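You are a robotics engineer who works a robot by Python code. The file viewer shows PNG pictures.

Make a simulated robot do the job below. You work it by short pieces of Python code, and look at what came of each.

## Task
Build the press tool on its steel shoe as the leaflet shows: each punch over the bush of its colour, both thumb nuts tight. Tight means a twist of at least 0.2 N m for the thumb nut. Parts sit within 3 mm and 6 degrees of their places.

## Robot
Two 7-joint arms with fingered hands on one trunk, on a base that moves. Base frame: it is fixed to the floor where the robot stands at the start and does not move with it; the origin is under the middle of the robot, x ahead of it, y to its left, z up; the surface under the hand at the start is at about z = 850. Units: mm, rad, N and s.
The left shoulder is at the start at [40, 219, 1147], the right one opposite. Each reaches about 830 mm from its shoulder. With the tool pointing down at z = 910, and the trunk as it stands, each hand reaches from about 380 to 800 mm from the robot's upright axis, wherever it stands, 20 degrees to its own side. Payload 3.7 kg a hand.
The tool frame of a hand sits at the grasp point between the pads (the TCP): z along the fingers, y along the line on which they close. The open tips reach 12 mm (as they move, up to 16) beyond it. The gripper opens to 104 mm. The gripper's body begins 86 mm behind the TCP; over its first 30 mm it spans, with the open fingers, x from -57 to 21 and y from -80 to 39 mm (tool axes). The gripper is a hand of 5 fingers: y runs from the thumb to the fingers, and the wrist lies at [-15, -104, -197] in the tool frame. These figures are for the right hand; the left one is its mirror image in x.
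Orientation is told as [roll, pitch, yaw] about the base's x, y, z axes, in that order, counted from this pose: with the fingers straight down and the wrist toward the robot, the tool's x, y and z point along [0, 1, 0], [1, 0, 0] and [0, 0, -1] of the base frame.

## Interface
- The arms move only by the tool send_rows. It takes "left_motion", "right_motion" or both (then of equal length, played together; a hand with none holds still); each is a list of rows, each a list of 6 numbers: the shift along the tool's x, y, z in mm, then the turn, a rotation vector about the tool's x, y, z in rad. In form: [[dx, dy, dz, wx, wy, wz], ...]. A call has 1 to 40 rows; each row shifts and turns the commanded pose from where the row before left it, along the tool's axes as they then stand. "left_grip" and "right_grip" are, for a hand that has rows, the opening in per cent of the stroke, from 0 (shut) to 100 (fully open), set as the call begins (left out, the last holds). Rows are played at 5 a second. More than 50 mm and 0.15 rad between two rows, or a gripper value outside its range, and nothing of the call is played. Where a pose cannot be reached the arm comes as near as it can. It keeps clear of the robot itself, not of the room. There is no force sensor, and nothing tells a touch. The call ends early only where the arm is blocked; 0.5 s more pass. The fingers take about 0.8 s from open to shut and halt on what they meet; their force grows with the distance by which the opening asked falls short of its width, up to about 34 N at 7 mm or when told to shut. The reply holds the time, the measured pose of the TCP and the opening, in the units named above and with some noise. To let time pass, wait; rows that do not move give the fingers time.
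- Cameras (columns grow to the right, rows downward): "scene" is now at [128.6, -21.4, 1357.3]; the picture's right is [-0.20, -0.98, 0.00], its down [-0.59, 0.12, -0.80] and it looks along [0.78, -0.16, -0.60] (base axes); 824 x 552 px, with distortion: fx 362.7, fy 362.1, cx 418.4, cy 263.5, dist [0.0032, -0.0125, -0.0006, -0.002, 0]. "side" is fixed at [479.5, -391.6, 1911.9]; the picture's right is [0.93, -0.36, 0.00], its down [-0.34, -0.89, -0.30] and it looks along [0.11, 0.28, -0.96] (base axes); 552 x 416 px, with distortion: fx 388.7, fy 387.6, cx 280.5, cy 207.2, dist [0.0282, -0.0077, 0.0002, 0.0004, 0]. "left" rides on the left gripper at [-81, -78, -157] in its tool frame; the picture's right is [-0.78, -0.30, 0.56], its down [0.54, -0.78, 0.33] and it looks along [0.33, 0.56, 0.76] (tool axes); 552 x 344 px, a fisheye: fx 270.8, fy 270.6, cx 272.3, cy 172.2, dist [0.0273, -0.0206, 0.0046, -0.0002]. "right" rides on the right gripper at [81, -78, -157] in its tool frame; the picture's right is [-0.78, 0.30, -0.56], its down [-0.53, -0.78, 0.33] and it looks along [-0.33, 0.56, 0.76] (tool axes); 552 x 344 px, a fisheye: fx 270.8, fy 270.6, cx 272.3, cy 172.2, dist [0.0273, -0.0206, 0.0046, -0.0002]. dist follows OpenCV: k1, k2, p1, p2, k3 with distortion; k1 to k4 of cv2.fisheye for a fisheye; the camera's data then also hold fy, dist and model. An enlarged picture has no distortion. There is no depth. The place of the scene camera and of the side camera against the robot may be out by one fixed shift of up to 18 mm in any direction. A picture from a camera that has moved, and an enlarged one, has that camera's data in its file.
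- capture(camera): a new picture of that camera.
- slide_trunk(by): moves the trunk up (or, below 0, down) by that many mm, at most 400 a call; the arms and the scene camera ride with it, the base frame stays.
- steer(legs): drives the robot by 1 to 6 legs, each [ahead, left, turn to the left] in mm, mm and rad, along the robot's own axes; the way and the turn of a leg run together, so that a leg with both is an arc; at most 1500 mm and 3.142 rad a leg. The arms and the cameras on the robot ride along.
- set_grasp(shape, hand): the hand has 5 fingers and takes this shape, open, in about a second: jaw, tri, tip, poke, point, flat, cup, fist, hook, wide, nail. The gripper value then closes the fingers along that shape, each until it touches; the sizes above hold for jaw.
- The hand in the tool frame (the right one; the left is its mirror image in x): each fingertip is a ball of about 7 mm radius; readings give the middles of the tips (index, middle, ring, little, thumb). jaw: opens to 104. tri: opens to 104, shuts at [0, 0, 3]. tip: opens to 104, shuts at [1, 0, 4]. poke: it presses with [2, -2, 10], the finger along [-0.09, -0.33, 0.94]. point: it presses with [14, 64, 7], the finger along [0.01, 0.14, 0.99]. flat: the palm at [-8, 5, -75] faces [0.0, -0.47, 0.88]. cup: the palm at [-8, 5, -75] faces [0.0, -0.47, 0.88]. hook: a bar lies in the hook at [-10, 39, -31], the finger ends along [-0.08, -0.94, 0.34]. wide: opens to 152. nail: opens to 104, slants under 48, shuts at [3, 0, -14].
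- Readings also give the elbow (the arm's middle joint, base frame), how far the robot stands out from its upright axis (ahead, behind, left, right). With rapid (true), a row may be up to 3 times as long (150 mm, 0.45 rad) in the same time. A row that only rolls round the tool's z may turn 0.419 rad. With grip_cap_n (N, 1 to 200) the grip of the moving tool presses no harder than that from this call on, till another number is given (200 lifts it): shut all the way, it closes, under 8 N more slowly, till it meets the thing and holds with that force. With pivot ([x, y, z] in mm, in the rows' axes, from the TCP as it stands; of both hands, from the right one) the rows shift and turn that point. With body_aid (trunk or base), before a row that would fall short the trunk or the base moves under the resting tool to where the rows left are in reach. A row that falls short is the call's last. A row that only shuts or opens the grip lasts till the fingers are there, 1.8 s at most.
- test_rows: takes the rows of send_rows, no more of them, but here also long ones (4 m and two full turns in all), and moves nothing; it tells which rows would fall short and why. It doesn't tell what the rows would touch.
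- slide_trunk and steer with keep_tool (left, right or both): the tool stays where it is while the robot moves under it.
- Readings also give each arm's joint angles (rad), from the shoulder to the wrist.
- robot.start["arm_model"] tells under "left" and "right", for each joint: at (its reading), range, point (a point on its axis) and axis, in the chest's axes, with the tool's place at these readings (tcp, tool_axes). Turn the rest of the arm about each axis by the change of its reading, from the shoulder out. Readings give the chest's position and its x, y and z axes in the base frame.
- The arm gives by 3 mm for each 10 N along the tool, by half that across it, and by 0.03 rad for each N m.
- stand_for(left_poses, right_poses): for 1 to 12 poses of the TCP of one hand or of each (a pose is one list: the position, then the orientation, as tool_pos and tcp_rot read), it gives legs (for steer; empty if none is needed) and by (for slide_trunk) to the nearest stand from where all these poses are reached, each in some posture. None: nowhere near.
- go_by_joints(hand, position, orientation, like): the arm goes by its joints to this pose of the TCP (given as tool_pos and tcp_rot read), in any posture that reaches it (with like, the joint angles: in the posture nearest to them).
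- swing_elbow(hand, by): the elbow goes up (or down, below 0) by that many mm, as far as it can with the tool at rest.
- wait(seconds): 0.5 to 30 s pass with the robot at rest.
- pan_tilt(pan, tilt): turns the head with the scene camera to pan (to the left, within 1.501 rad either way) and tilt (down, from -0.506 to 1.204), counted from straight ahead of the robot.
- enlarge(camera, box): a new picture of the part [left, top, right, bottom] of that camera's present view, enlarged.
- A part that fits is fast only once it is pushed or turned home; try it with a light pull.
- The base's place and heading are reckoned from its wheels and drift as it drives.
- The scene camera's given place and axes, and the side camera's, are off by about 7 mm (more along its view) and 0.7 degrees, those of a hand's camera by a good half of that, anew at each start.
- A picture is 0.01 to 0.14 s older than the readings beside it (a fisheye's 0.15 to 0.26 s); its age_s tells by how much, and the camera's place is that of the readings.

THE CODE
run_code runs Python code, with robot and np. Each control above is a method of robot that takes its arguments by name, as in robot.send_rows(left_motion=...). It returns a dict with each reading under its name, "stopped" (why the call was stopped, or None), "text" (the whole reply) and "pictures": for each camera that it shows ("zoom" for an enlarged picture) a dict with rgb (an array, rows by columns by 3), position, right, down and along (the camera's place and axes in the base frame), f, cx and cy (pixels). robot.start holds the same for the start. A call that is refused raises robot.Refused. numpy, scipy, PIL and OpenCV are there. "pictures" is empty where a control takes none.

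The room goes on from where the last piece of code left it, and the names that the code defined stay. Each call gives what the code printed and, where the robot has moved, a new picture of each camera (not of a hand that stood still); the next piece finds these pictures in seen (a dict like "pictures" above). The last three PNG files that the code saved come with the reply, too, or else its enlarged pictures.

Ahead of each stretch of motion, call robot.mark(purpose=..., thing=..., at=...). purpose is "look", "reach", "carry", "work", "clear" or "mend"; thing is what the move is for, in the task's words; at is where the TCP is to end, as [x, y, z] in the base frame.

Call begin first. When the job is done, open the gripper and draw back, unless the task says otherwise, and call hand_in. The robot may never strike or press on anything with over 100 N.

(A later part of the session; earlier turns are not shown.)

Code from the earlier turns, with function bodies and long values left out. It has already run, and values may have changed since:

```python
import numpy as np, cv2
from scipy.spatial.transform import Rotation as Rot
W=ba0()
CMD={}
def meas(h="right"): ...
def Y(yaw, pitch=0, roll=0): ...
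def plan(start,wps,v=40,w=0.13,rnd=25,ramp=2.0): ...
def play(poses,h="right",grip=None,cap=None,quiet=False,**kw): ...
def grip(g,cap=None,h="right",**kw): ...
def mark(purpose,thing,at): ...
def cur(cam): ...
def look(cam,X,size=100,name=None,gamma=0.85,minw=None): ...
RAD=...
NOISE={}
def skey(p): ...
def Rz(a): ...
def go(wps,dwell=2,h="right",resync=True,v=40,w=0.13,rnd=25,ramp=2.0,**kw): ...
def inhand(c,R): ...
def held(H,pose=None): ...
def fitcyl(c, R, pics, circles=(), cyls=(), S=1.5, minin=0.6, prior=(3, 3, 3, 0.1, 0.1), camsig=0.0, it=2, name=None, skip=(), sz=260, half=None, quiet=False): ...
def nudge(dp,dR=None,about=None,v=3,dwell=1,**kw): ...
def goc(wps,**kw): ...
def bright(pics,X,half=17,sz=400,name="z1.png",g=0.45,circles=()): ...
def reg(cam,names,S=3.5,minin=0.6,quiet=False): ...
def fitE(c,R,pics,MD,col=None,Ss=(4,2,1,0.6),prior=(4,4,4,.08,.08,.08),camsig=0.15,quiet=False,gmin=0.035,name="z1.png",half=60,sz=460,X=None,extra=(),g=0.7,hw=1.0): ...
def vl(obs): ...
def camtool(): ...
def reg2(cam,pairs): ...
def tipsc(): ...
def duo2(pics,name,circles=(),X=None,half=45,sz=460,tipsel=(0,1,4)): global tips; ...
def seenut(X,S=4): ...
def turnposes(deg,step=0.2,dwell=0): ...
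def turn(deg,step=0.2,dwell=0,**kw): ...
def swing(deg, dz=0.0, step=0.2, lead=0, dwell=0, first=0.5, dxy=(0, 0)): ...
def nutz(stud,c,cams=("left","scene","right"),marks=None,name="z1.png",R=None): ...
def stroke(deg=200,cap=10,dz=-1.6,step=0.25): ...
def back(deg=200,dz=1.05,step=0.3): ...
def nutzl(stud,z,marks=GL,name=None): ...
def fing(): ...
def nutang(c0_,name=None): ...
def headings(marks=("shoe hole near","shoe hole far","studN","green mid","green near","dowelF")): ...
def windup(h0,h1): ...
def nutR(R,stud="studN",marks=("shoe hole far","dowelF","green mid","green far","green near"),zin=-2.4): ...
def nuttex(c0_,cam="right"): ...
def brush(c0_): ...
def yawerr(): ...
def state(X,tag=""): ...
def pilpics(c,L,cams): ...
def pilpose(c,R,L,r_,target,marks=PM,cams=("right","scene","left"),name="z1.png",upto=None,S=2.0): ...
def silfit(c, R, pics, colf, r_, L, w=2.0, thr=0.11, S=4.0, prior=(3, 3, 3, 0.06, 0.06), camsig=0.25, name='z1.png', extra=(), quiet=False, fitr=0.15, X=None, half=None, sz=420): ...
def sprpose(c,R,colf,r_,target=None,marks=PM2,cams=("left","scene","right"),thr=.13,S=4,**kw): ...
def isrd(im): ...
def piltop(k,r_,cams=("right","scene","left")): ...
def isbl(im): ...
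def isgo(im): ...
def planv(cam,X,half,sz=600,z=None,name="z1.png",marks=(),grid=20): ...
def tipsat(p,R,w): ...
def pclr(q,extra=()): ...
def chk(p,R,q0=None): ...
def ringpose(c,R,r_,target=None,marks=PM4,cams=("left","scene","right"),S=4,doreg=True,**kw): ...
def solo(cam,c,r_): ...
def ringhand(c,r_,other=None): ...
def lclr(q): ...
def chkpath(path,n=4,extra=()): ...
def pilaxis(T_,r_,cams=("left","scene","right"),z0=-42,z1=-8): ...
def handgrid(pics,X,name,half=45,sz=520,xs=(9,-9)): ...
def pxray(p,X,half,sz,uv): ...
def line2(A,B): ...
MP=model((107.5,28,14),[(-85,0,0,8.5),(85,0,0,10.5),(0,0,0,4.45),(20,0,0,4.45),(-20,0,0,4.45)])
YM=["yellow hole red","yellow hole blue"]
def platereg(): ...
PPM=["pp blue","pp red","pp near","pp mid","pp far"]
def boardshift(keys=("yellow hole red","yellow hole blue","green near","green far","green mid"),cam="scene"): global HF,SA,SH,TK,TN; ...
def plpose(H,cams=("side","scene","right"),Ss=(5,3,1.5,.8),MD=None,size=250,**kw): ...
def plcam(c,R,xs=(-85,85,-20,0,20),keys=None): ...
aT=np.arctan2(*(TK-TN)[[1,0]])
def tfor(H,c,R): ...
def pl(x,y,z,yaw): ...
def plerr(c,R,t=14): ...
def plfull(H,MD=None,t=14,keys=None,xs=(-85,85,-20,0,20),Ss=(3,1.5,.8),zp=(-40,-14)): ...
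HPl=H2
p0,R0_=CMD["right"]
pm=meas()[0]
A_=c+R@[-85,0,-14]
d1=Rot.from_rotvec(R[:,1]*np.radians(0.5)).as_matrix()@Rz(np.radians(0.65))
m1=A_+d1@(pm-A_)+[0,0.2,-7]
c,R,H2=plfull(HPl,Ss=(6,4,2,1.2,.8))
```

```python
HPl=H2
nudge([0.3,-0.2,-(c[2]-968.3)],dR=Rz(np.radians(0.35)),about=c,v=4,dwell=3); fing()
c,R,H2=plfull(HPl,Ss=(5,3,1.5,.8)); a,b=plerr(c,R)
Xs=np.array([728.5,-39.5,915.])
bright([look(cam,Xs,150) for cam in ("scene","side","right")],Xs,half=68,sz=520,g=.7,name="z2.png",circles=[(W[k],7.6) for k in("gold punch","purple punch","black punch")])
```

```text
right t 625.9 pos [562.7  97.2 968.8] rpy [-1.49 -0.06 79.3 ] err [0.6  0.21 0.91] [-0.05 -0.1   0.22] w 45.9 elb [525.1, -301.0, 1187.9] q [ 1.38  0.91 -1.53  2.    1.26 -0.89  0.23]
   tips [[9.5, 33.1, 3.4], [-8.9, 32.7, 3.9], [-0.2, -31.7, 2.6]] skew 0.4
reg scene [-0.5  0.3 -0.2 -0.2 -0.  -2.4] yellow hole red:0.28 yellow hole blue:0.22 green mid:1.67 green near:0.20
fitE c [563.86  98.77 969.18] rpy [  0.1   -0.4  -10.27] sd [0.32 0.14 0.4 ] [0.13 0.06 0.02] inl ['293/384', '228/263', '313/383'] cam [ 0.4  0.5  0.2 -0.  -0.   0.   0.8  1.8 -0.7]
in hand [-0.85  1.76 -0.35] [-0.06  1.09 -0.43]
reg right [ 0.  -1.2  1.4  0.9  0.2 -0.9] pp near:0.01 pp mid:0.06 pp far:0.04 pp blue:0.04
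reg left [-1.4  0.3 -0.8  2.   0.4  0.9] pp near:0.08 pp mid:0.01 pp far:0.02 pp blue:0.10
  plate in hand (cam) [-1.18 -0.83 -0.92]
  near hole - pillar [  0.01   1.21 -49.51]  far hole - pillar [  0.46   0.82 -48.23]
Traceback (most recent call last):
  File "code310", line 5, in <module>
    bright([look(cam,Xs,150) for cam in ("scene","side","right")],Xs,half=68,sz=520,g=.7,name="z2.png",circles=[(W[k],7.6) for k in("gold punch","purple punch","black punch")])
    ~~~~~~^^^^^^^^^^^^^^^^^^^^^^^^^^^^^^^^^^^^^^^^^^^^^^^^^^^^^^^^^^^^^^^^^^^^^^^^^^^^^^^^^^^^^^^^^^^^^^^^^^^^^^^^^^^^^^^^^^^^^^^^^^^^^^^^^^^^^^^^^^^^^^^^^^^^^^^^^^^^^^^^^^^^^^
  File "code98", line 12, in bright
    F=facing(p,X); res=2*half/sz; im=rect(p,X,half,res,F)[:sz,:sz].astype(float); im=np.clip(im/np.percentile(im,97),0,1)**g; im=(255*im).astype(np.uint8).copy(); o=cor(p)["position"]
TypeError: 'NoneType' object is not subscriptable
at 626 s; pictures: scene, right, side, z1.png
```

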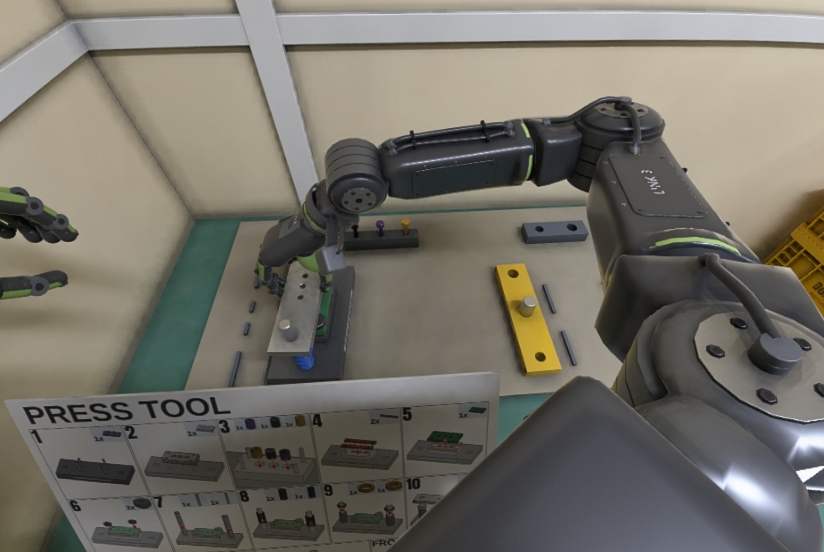

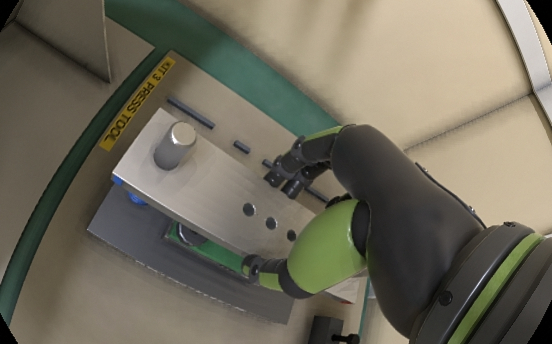

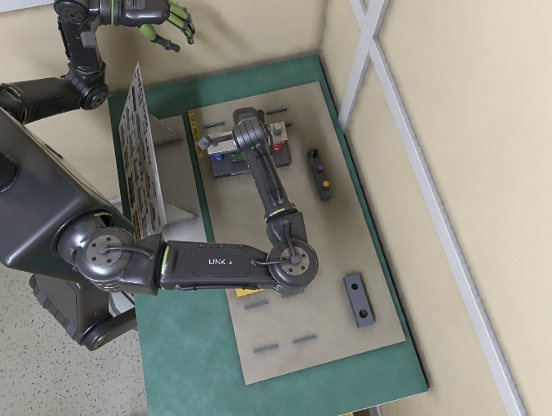

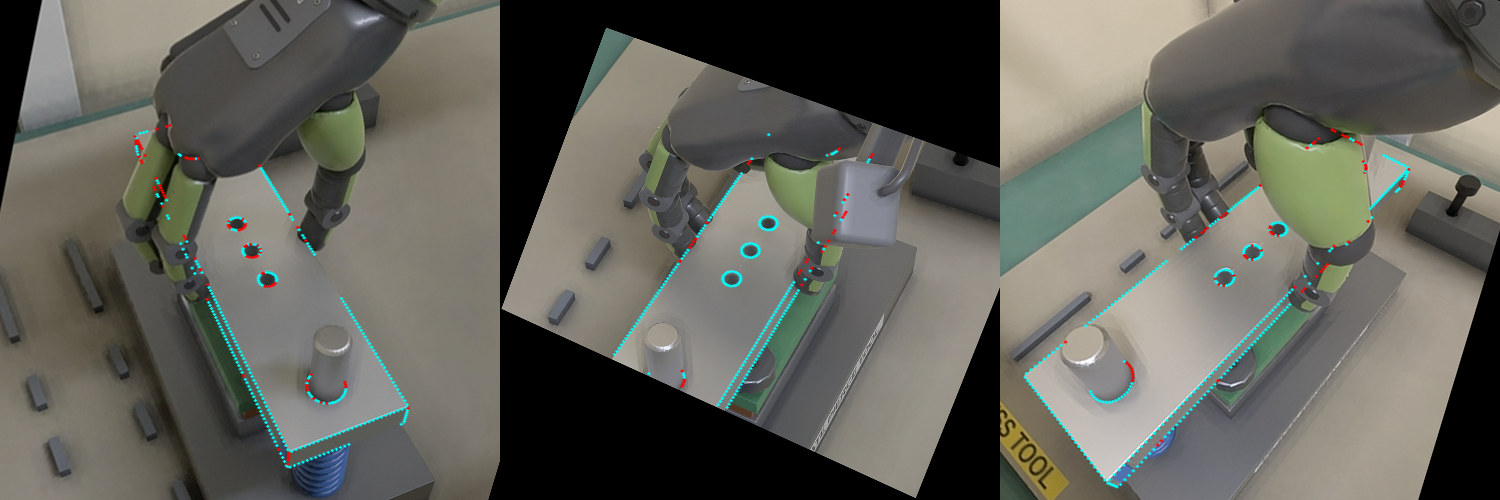

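```python
reg("scene",YM); reg("side",YM)
Xs=np.array([728.5,-39.5,915.])
bright([look(cam,Xs,150) for cam in ("scene","side")],Xs,half=68,sz=700,g=.7,name="z2.png",circles=[(W[k],7.6) for k in("gold punch","purple punch","black punch")]+[(W[k]-[0,0,8],7.6) for k in("gold punch","purple punch","black punch")]+[(W[k]-[0,0,35],4) for k in("gold punch","purple punch","black punch")])
print([W[k] for k in("gold punch","purple punch","black punch")])
```

```text
reg scene [ 0.  -0.1  0.4 -0.1 -0.1  0.3] yellow hole red:0.04 yellow hole blue:0.05
reg side no marks
[array([723.2 , -88.05, 924.  ]), array([729.  , -39.09, 924.  ]), array([734.45,  10.48, 924.  ])]
at 626 s; pictures: z2.png
```

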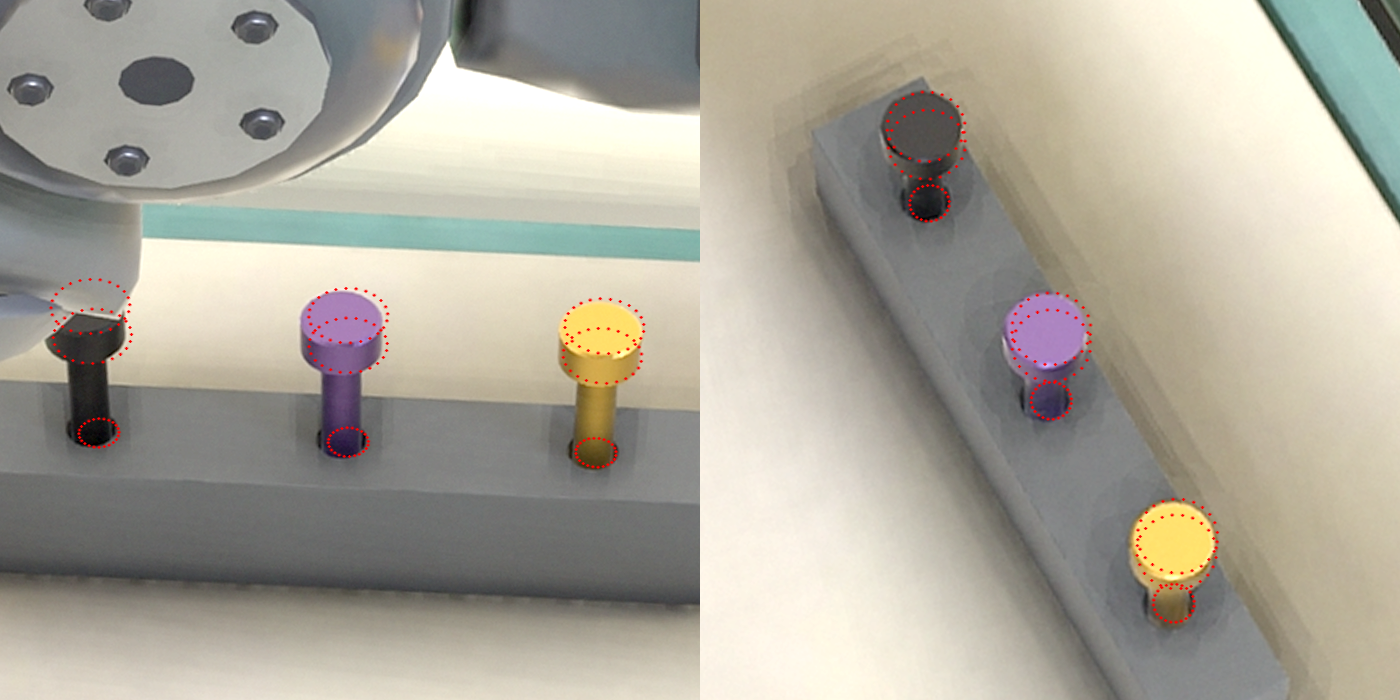

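```python
p,R_=meas(); p0,R0_=CMD["right"]
nudge([0,-0.3,-1.0],v=1,dwell=0)
mark("clear","punch plate",p+[0,0,45])
p0,R0_=CMD["right"]
play([(p0,R0_)]*2+plan((p0,R0_),[(p0+[0,0,48],R0_)],20,.13,5,1.5),grip=59,cap=20)
PG=W["gold punch"]+[0,.3,0]; Rk=Y(72); HU=np.array([-0.3,0.3,0.0]); tk=PG-Rk@HU
mark("reach","gold punch",tk)
path=[(np.array([690,-50,1005.]),Rk),(tk+[0,0,55],Rk),(tk+[0,0,24],Rk)]
chkpath(path)
go(path,v=34,rnd=15,dwell=3,grip=25,cap=20); fing()
reg("scene",YM+["thin top","thick top"]); reg("left",["thin top","thick top"])
cPP,RPP=fitE(np.array([563.6,97.9,968.3]),Rz(aT),[look(cam,np.array([563.6,97.9,968.3]),250) for cam in ("left","scene","side")],MP,None,Ss=(3,1.5,.8),camsig=np.array([.6,.1,.8]),half=125,sz=500)
```

```text
right t 626.6 pos [563.5  97.2 968. ] rpy [-1.49 -0.06 79.18] err [1.4  0.51 1.11] [-0.05 -0.1   0.1 ] w 45.9 elb [526.8, -302.4, 1185.3] q [ 1.38  0.92 -1.53  2.    1.25 -0.89  0.23]
right t 629.0 pos [ 560.4   94.8 1015.8] rpy [-1.49 -0.06 79.3 ] err [-1.7  -1.89  0.91] [-0.05 -0.1   0.22] w 61.8 elb [527.3, -306.0, 1202.6] q [ 1.46  0.93 -1.47  2.03  1.36 -0.98  0.22]
[ 690.  -50. 1005.] leaflet,wall,thin,thick,..,left,ik [101.  80. 102. -23. 183.  -0.] [ 1.37  1.2  -1.42  1.68  1.73 -0.93 -0.4 ]
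[723. -88. 979.] leaflet,wall,thin,thick,..,left,ik [107.  42. 238.  83. 328.  -0.] [ 1.3   1.2  -1.41  1.51  1.84 -0.92 -0.63]
[723. -88. 948.] leaflet,wall,thin,thick,..,left,ik [105.  42. 268. 121. 328.  -0.] [ 1.25  1.19 -1.43  1.48  1.85 -0.86 -0.67]
right t 631.8 pos [724.4 -87.8 946.3] rpy [ 0.11 -0.4  71.79] err [ 1.57  0.15 -1.7 ] [ 0.42 -0.02 -0.21] w 26.3 elb [478.8, -378.4, 1189.5] q [ 1.26  1.2  -1.42  1.49  1.85 -0.87 -0.66]
   tips [[8.4, 20.0, 4.2], [-8.9, 20.8, 4.2], [-0.3, -20.8, 3.1]] skew 0.1
reg scene [-0.4 -0.4  0.3 -0.8  0.2 -0.2] yellow hole red:0.07 yellow hole blue:0.04 thin top:0.38 thick top:0.13
reg left [ 0.  -0.5  1.9  0.4  0.1  0.1] thin top:0.02 thick top:0.02
fitE c [564.8   98.04 967.8 ] rpy [ 0.08 -0.08 -9.96] sd [0.27 0.12 0.31] [0.1  0.04 0.02] inl ['439/520', '394/407', '412/524'] cam [ 0.1  0.6 -0.3 -0.  -0.   0.   1.3  0.5 -0.1]
at 632 s; pictures: scene, right, side, z1.png
```

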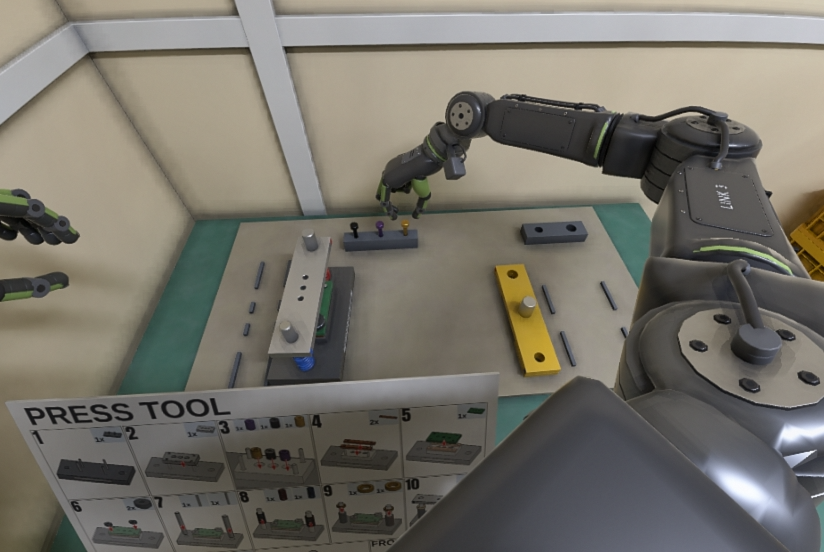

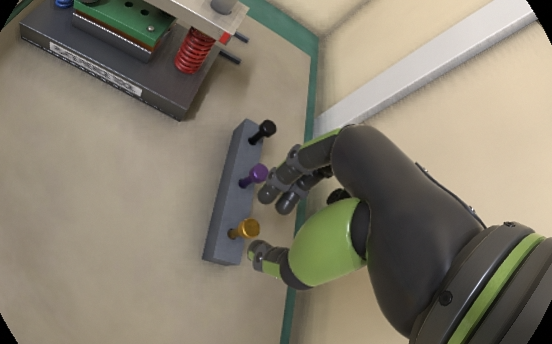

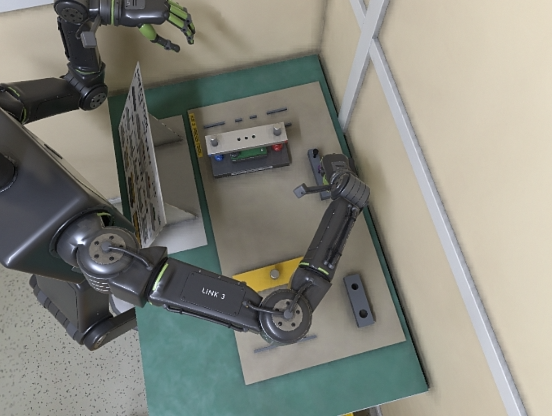

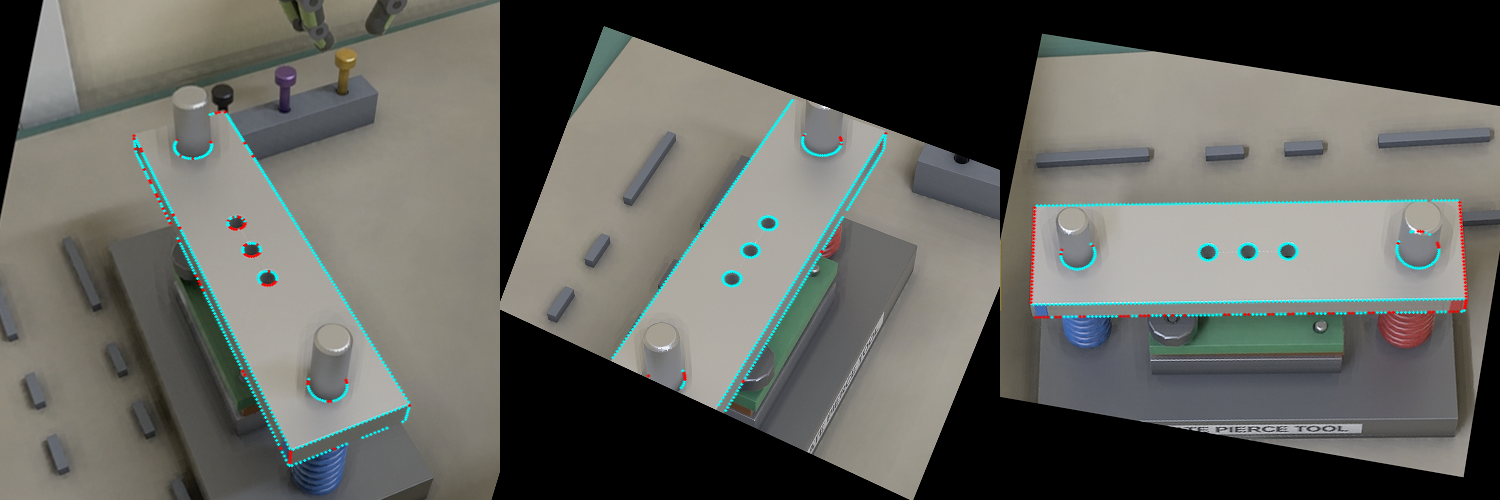

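```python
reg("scene",YM+["stand hole a"]) if False else reg("scene",YM)
NOISE.pop(skey(cur("left")),None)
cPP,RPP=fitE(cPP,RPP,[look(cam,cPP,250) for cam in ("left","scene","side")],MP,None,Ss=(1.5,.8),camsig=np.array([1.0,.1,1.0]),prior=(2,2,.3,.01,.01,.02),name=None)
for k,x_ in zip(PPM,(-85,85,-20,0,20)): W[k]=cPP+RPP@[x_,0,0]
PP3=PPM[2:]
reg("left",PP3); X1,_=piltop("thick top",10,cams=("scene","left")); X2,_=piltop("thin top",8,cams=("scene","left"))
def headfit(c,R=np.eye(3),cams=("right","scene","left"),Ss=(2.5,1.2,.6),prior=(3,3,.3,.005,.005),z1=-30,camsig=.4,name="z1.png",tgt=None):
    pics=[p_ for p_ in (look(cam,c-R[:,2]*(-z1/2),55-z1*.8) for cam in cams) if p_ is not None]
    zz=np.linspace(z1,-14,3)
    for S_ in Ss: c,R=fitcyl(c,R,pics,[(0,RH-.45)],[(-HH+1,-1,RH)]+[(a_,b_,4) for a_,b_ in zip(zz[:-1],zz[1:])],S=S_,prior=prior,camsig=camsig,quiet=S_!=Ss[-1])
    if name: bright(pics,c+R[:,2]*z1/2,half=12-z1/2,sz=420,g=.7,name=name,circles=[(c,RH-.45,R),(c-HH*R[:,2],RH,R),(c+z1*R[:,2],4,R)]+([(tgt,4.45)] if tgt is not None else []))
    return c,R
RH,HH=8.,7.5
NOISE.pop(skey(cur("right")),None)
c,R=headfit(PG,camsig=.7); pc,Rc=camtool(); print("in hand",Rc.T@(c-pc))
```

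```text
reg scene [-0.  -0.1  0.4 -0.2 -0.2  0.3] yellow hole red:0.04 yellow hole blue:0.04
fitE c [564.82  97.91 967.86] rpy [ 0.11 -0.06 -9.95] sd [0.23 0.11 0.23] [0.1  0.04 0.02] inl ['409/521', '388/400', '412/514'] cam [ 1.9  0.3 -0.6 -0.  -0.   0.   1.3  0.7 -0.4]
reg left [-0.8 -0.2  0.7  0.5 -0.9  0.1] pp near:0.03 pp mid:0.03 pp far:0.02
thick top [ 648.04   82.75 1003.43] moved [ 0.9  -0.06 -0.57]
thin top [ 480.47  112.81 1003.21] moved [ 0.16  0.08 -0.89]
cyl c [721.6  -88.18 923.72] axis deg [-0.02  0.07] sd [0.22 0.14 0.29] [0.23 0.26] 0.c0:0.05(r7.2) 0.s0+:0.17 0.s0-:0.18 0.s1+:-0.01 0.s1-:0.02 1.c0:0.49(r7.9) 1.s0+:0.66 1.s1+:0.15 1.s2+:-0.05 1.s2-:-0.00 2.s0+:0.08 2.s1+:0.07 2.s2+:-0.53
in hand [ 1.76 -1.9  20.46]
at 632 s; pictures: z1.png
```

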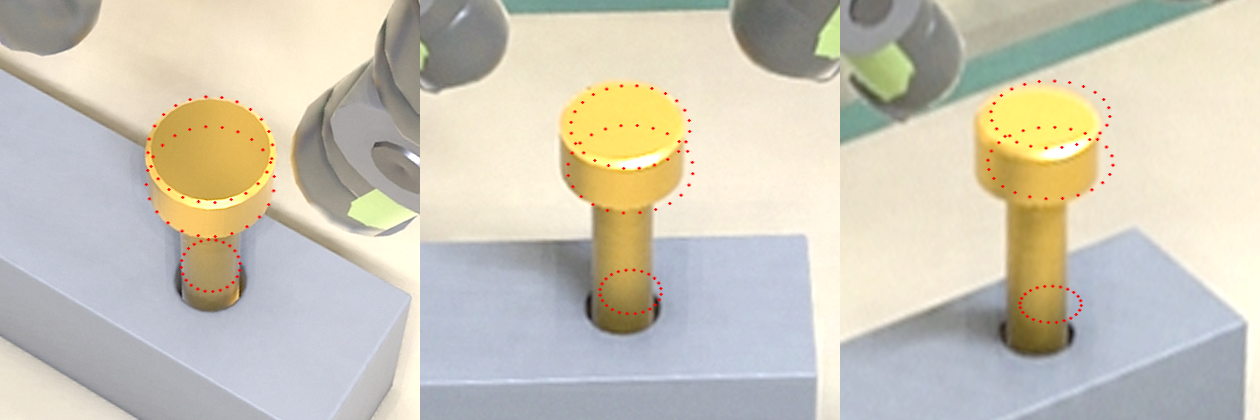

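```python
HH=8.
def headfit(c,R=np.eye(3),cams=("right","scene","left"),Ss=(2.5,1.2,.6),prior=(3,3,.3,.005,.005),z1=-30,camsig=.4,name="z1.png",tgt=None,quiet=False):
    pics=[p_ for p_ in (look(cam,c-R[:,2]*(-z1/2),45-z1*.9) for cam in cams) if p_ is not None]
    zz=np.linspace(z1,-16,4)
    for S_ in Ss: c,R=fitcyl(c,R,pics,[(0,7.2)],[(-HH+1,-1,RH)]+[(a_,b_,4) for a_,b_ in zip(zz[:-1],zz[1:])],S=S_,prior=prior,camsig=camsig,quiet=quiet or S_!=Ss[-1])
    if name: bright(pics,c+R[:,2]*z1/2,half=14-z1/2,sz=420,g=.7,name=name,circles=[(c,7.2,R),(c-HH*R[:,2],RH,R),(c+z1*R[:,2],4,R)]+([(tgt,4.45)] if tgt is not None else []))
    return c,R
def headhand(c):
    NOISE.pop(skey(cur("right")),None)
    c,R=headfit(c,cams=("right",),prior=(4,4,.05,.003,.003),camsig=.01,quiet=True); pc,Rc=camtool(); h=Rc.T@(c-pc); print("head",c,"in hand",h); return c,h,Rc
HU=np.array([-0.2,-0.3,-0.3])
d=Rc@(Rc.T@(c-pc)-HU); d[:2]*=.85; print(d)
p0,R0_=CMD["right"]
goc([(p0+[d[0],d[1],-7],R0_),(p0+d,R0_)],v=5,rnd=2,ramp=1,dwell=3)
c[2]=924; c,h,Rc=headhand(c); fing()
reg("scene",YM+PP3); duo2([look(cam,c,80) for cam in ("right","scene","left")],"z2.png",circles=[(c,7.2)],X=c,half=35,sz=420)
```

```text
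[ -2.01  -0.64 -20.76]
right t 633.7 pos [721.2 -88.2 924.7] rpy [ 0.23 -0.4  71.79] err [ 0.38  0.39 -2.54] [ 0.45  0.09 -0.21] w 26.3 elb [479.8, -379.7, 1180.3] q [ 1.21  1.19 -1.42  1.49  1.85 -0.83 -0.68]
head [721.41 -89.17 924.  ] in hand [-1.36 -1.11 -1.78]
   tips [[8.4, 20.0, 4.2], [-8.9, 20.8, 4.2], [-0.3, -20.8, 3.1]] skew 0.1
reg scene [-0.1 -0.   0.4 -0.2 -0.1  0.1] yellow hole red:0.04 yellow hole blue:0.05 pp near:0.02 pp mid:0.02 pp far:0.04
at 634 s; pictures: scene, right, side, z1.png, z2.png
```

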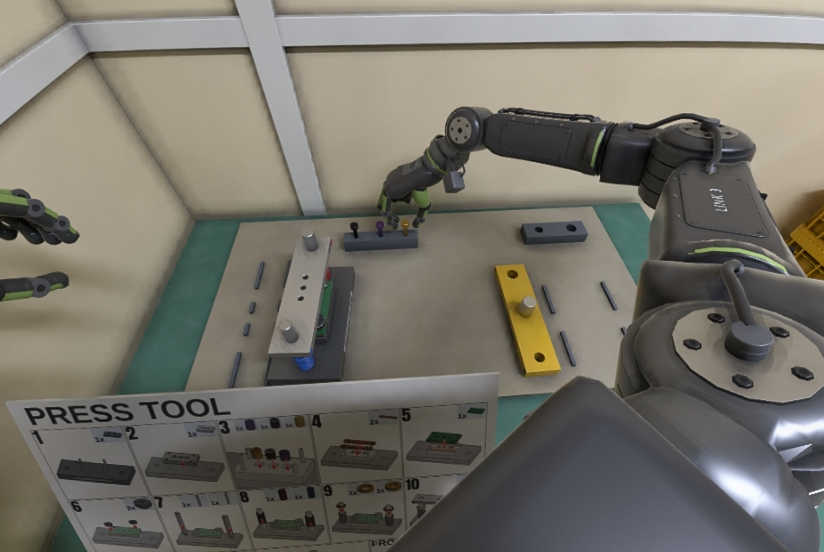

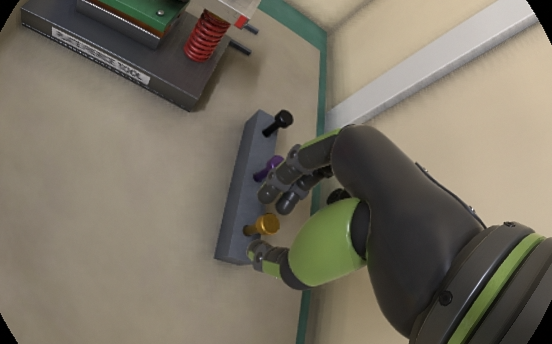

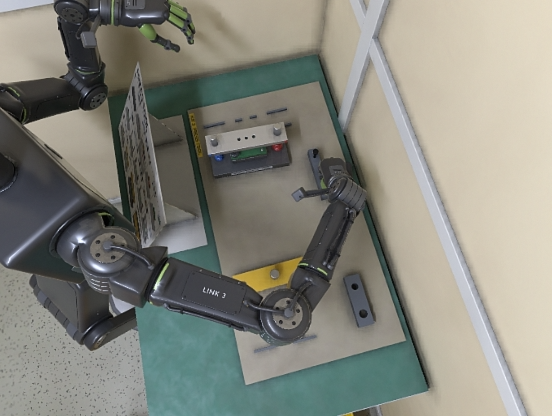

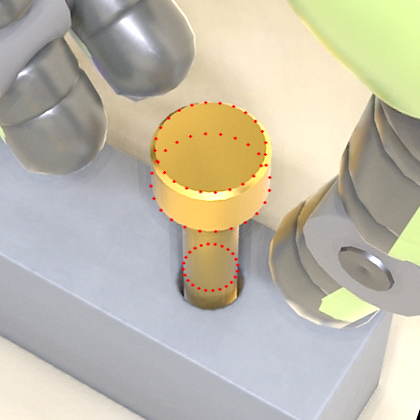

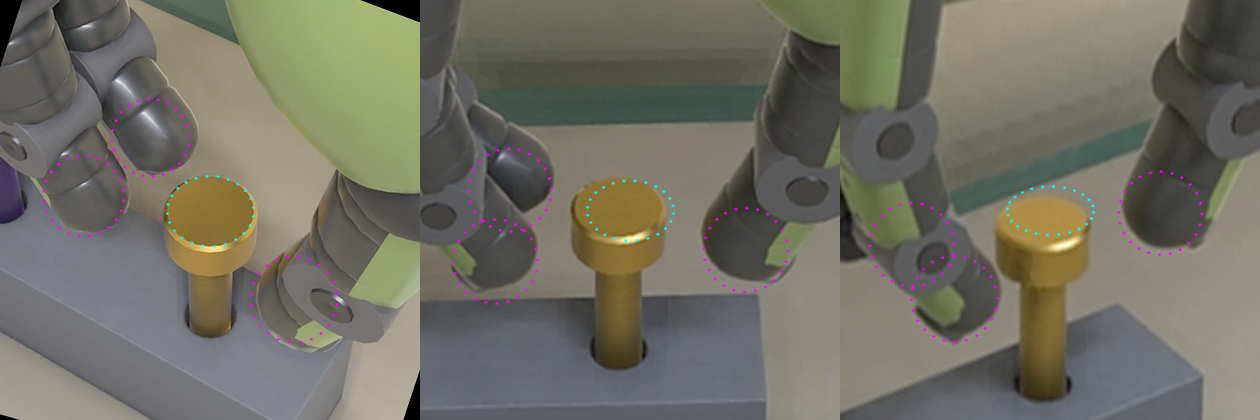

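```python
reg("left",PP3+["thin top"])
for k in ("gold punch","purple punch","black punch"):
    c_,_=headfit(W[k]+[0,.8,0],cams=("scene","left"),Ss=(2.5,1.5,.8),prior=(3,3,.5,.002,.002),camsig=.3,name="z1.png" if k[0]=="g" else None); W[k]=c_; RAD[k]=7.2
reg("right",["gold punch","black punch"]); pc,Rc=camtool(); c=W["gold punch"]; h=Rc.T@(c-pc); print(h,pc,meas()[0])
duo2([look(cam,c,80) for cam in ("right","scene","left")],"z2.png",circles=[(c,7.2)],X=c,half=35,sz=420)
```

```text
reg left [-0.  -1.5  1.  -3.4 -1.7  0.1] pp near:0.13 pp mid:0.07 pp far:0.05 thin top:0.17
cyl c [724.36 -87.56 922.18] axis deg [-0.03 -0.07] sd [0.42 0.09 0.41] [0.11 0.11] 0.c0:0.04(r7.2) 0.s0+:0.14 0.s0-:0.01 0.s1+:0.03 0.s1-:0.37 0.s2+:-0.07 0.s2-:-0.08 0.s3+:0.13 0.s3-:0.07 1.s0+:0.14 1.s0-:0.16 1.s1+:-0.07 1.s1-:0.27 1.s2+:0.13 1.s2-:-0.08 1.s3+:0.13 1.s3-:0.12
cyl c [730.87 -37.68 921.64] axis deg [ 0.01 -0.12] sd [0.42 0.08 0.38] [0.11 0.11] 0.c0:0.15(r7.2) 0.s0+:0.26 0.s0-:0.10 0.s1+:0.01 0.s1-:0.15 0.s2+:-0.04 0.s2-:0.25 0.s3+:0.36 0.s3-:0.05 1.c0:0.09(r7.2) 1.s0+:0.18 1.s0-:0.08 1.s1+:0.23 1.s1-:0.17 1.s2+:0.13 1.s2-:0.37 1.s3+:0.18 1.s3-:0.08
cyl c [736.97  12.05 924.  ] axis deg [-0.03 -0.05] sd [0.59 0.09 0.5 ] [0.11 0.11] 0.s0+:0.23 0.s0-:0.23 0.s1+:0.47 0.s1-:0.18 0.s2+:0.12 0.s2-:0.13 0.s3+:0.12 0.s3-:0.18 1.s0+:0.38 1.s0-:0.07 1.s1+:0.08 1.s1-:0.17 1.s2+:-0.22 1.s2-:0.02 1.s3+:0.38 1.s3-:-0.03
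reg right [ 1.8 -0.7 -0.8  0.6  1.5 13.2] gold punch:0.03 black punch:0.04
[-3.16  0.61  1.78] [721.18 -87.14 923.98] [721.2 -88.2 924.7]
at 634 s; pictures: z1.png, z2.png
```

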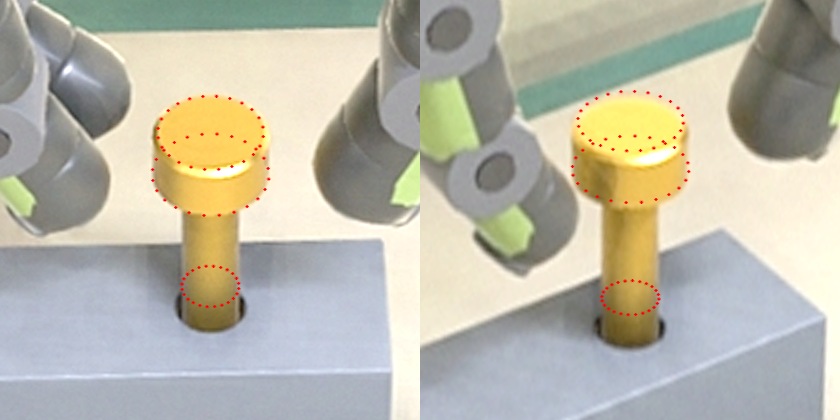

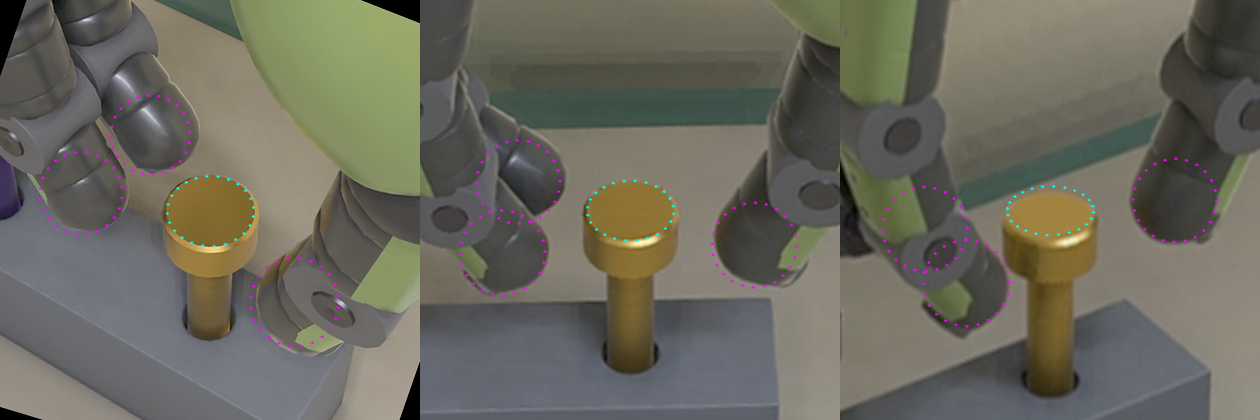

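```python
reg("left",PP3)
zs=[]
for k in ("gold punch","purple punch"):
    c_,_=headfit(W[k]+[.3,0,-.6],cams=("scene","left"),Ss=(1.2,.8,.6),prior=(3,3,3,.002,.002),camsig=.3,name="z1.png" if k[0]=="g" else None); W[k]=c_; zs.append(c_[2])
W["black punch"][2]=np.mean(zs); W["black punch"]=headfit(W["black punch"],cams=("scene","left"),Ss=(1.5,.8,.6),prior=(3,3,.2,.002,.002),camsig=.3,name=None)[0]
reg("right",["gold punch","black punch"]); pc,Rc=camtool(); c=W["gold punch"]; h=Rc.T@(c-pc); print(h,pc,meas()[0])
duo2([look(cam,c,80) for cam in ("right","scene","left")],"z2.png",circles=[(c,7.2)],X=c,half=35,sz=420)
```

```text
reg left [-0.6 -0.3  0.6  0.5 -0.8  0. ] pp near:0.03 pp mid:0.03 pp far:0.02
cyl c [723.37 -87.4  923.14] axis deg [ 0.02 -0.03] sd [0.56 0.11 0.59] [0.11 0.11] 0.c0:0.03(r7.2) 0.s0+:0.14 0.s0-:0.02 0.s1+:0.04 0.s1-:0.37 0.s2+:-0.06 0.s2-:-0.08 0.s3+:0.14 0.s3-:0.12 1.s0+:0.11 1.s0-:0.30 1.s1+:-0.14 1.s1-:-0.11 1.s2+:0.06 1.s2-:-0.06 1.s3+:0.16 1.s3-:0.20
cyl c [729.43 -37.59 922.65] axis deg [ 0.02 -0.08] sd [0.58 0.09 0.55] [0.11 0.11] 0.s0+:0.29 0.s0-:0.12 0.s1+:0.03 0.s1-:0.08 0.s2+:0.03 0.s2-:0.18 0.s3+:0.33 0.s3-:0.07 1.c0:0.04(r7.1) 1.s0+:0.12 1.s0-:0.18 1.s1+:0.11 1.s1-:0.34 1.s2+:0.06 1.s2-:-0.11 1.s3+:0.17 1.s3-:0.19
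cyl c [734.98  12.03 922.77] axis deg [-0.03 -0.05] sd [0.32 0.09 0.22] [0.11 0.12] 0.c0:0.10(r7.9) 0.s0+:0.24 0.s0-:0.14 0.s1+:0.48 0.s1-:0.13 0.s2+:0.53 0.s2-:0.23 0.s3+:0.23 0.s3-:0.18 1.s0+:0.41 1.s0-:0.06 1.s1+:-0.00 1.s2+:-0.10 1.s2-:0.16 1.s3+:0.35 1.s3-:0.11
reg right [ 1.1 -1.   1.1  0.3 -0.6 -4.3] gold punch:0.07 black punch:0.06
[-2.01 -0.59 -0.74] [721.64 -86.22 922.41] [721.2 -88.2 924.7]
at 634 s; pictures: z1.png, z2.png
```

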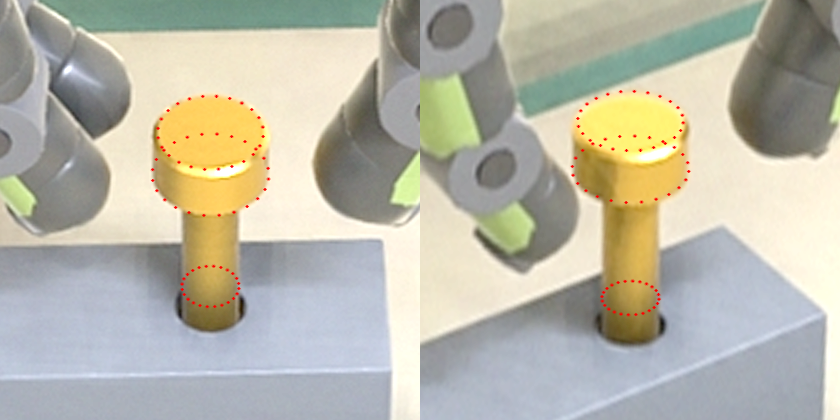

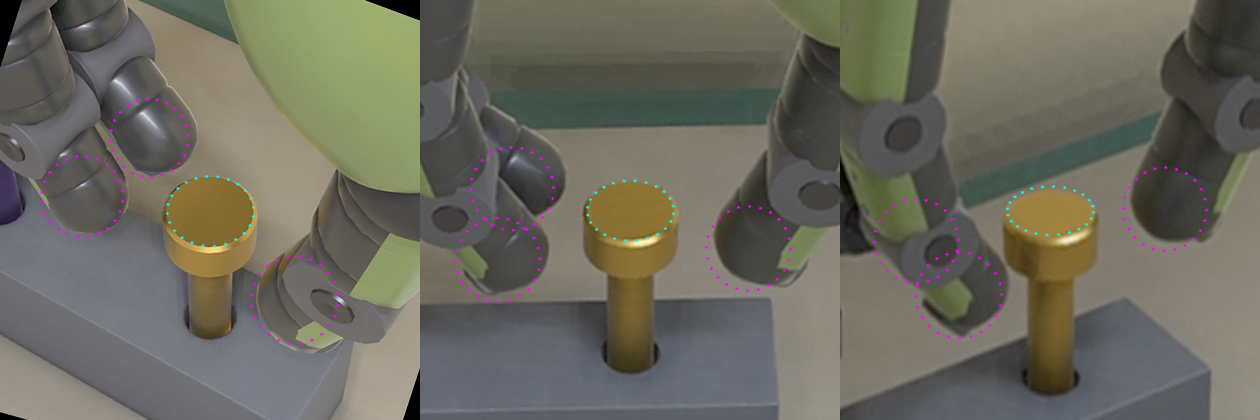

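```python
nudge(Rc@np.array([-2.0,0.2,0.9]),v=1.5,dwell=1)
grip(0,6); fing()
reg("scene",YM+PP3); reg("left",PP3); reg("right",["black punch"])
c,R=headfit(W["gold punch"],prior=(3,3,.3,.04,.04),camsig=.6,Ss=(3,1.5,.7)); pc,Rc=camtool(); print(Rc.T@(c-pc)); HU_=inhand(c,R)
```

```text
right t 634.6 pos [724.2 -87.7 923.8] rpy [ 0.23 -0.4  71.79] err [ 1.42  1.31 -2.53] [ 0.45  0.09 -0.21] w 26.3 elb [482.8, -378.9, 1180.9] q [ 1.21  1.18 -1.42  1.47  1.85 -0.83 -0.68]
right t 635.9 pos [724.3 -87.8 923.6] rpy [ 0.11 -0.4  71.79] err [ 1.52  1.21 -2.73] [ 0.42 -0.02 -0.21] w 11.2 elb [482.8, -378.9, 1180.9] q [ 1.21  1.18 -1.42  1.47  1.85 -0.83 -0.68]
   tips [[9.7, 11.2, 4.0], [-8.4, 10.1, 3.9], [-0.1, -14.0, 1.8]] skew 1.7
reg scene [-0.  -0.1  0.3 -0.2 -0.1  0.2] yellow hole red:0.03 yellow hole blue:0.04 pp near:0.02 pp mid:0.02 pp far:0.04
reg left [-0.7 -0.4  0.8  0.6 -0.9 -0. ] pp near:0.04 pp mid:0.04 pp far:0.01
reg right no marks
cyl c [722.32 -88.95 922.78] axis deg [-2.57 -1.82] sd [0.25 0.14 0.29] [0.27 0.57] 0.c0:0.07(r7.2) 0.s0+:0.23 0.s0-:0.17 0.s1+:-0.06 0.s1-:-0.06 0.s2+:-0.05 0.s2-:-0.05 0.s3-:-0.05 1.s0+:0.96 1.s0-:-0.01 1.s1+:-0.02 1.s1-:0.02 1.s2+:0.20 1.s2-:0.04 1.s3+:-0.12 1.s3-:0.07 2.s0+:0.18 2.s0-:0.51 2.s1+:0.13 2.s1-:0.02 2.s2+:0.14 2.s2-:0.36 2.s3+:0.10 2.s3-:0.30
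[ 0.57 -3.21 -0.12]
at 636 s; pictures: scene, right, side, z1.png
```

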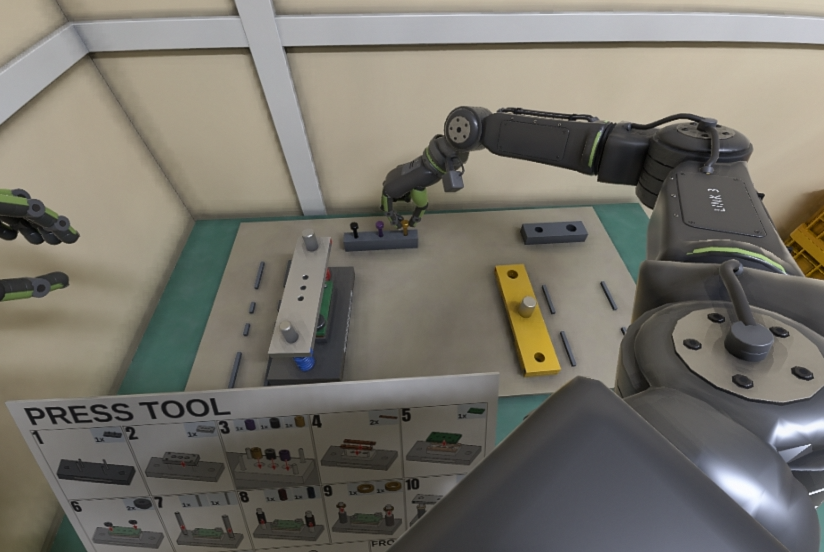

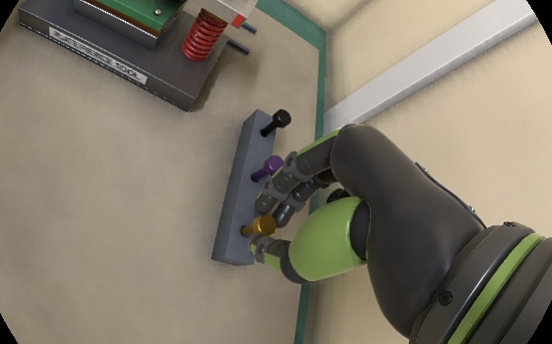

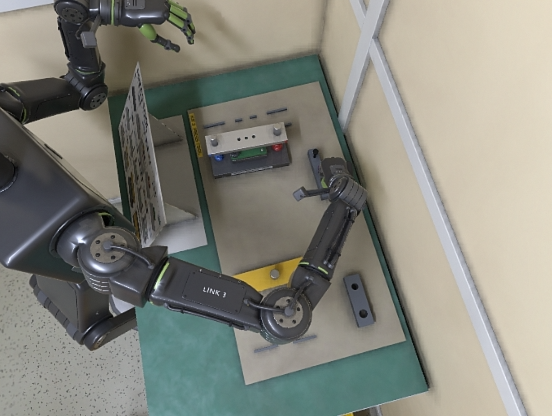

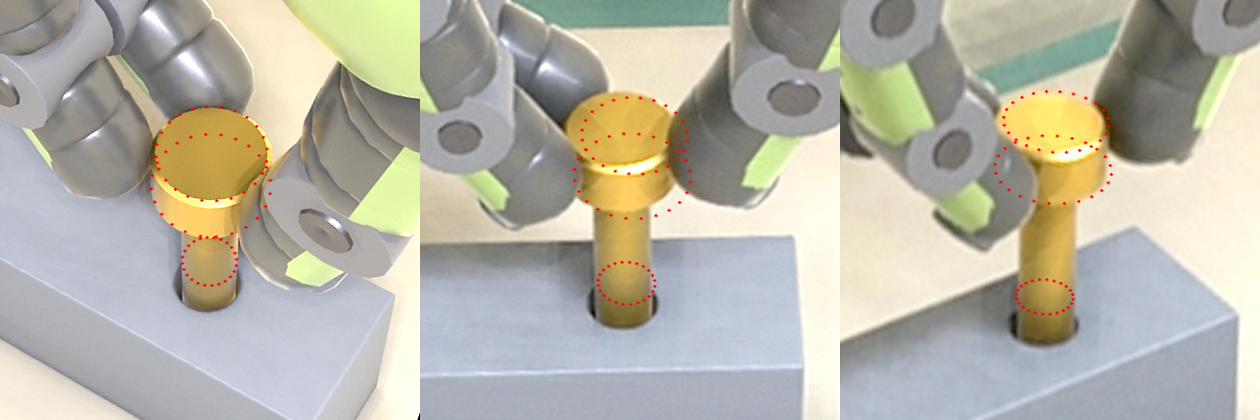

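```python
mark("carry","gold punch",W["pp near"]+[0,0,12])
p0,R0_=CMD["right"]
goc([(p0+[0,0,62],R0_)],v=12,dwell=3); fing()
reg("scene",YM+PP3); reg("left",PP3); reg("right",["black punch","purple punch"])
c,R=held(HU_); c,R=headfit(c,R,prior=(3,3,3,.05,.05),camsig=.6,Ss=(4,2,1.2,.7),z1=-50); pc,Rc=camtool(); print(Rc.T@(c-pc)); HU_=inhand(c,R)
Xt=c-60*R[:,2]
bright([look(cam,Xt,45) for cam in ("right","scene","left")],Xt,half=14,sz=400,g=.7,name="z2.png",circles=[(c-63*R[:,2],3,R),(c-55*R[:,2],4,R)])
```

```text
right t 638.3 pos [723.6 -89.4 986.4] rpy [ 0.11 -0.4  71.79] err [ 0.82 -0.39 -1.93] [ 0.42 -0.02 -0.21] w 9.9 elb [478.9, -381.7, 1199.7] q [ 1.35  1.22 -1.41  1.52  1.85 -0.96 -0.61]
   tips [[8.3, 10.4, 4.1], [-8.8, 9.6, 2.7], [-0.1, -14.1, 3.2]] skew -0.4
reg scene [ 0.  -0.1  0.4 -0.1 -0.1  0.1] yellow hole red:0.05 yellow hole blue:0.05 pp near:0.04 pp mid:0.02 pp far:0.01
reg left [-0.7 -0.3  0.8  0.5 -0.9  0. ] pp near:0.03 pp mid:0.03 pp far:0.02
reg right [ 1.  -0.7 -1.2  0.9  0.9  0.5] black punch:0.06 purple punch:0.05
cyl c [723.85 -89.48 985.25] axis deg [-2.07  0.9 ] sd [0.46 0.22 0.71] [0.16 0.33] 0.c0:0.08(r7.3) 0.s0+:0.26 0.s0-:0.14 0.s1+:-0.05 0.s1-:-0.04 0.s2+:-0.00 0.s2-:-0.04 0.s3+:-0.00 0.s3-:0.41 1.c0:0.04(r7.2) 1.s0-:0.11 1.s1+:-0.16 1.s1-:-0.09 1.s2+:0.24 1.s2-:-0.04 1.s3+:0.19 1.s3-:0.21 2.s0-:-0.08 2.s1+:0.12 2.s1-:0.38 2.s2+:0.12 2.s2-:0.17 2.s3+:0.13 2.s3-:0.12
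[-0.42 -0.63  1.08]
at 638 s; pictures: scene, right, side, z1.png, z2.png
```

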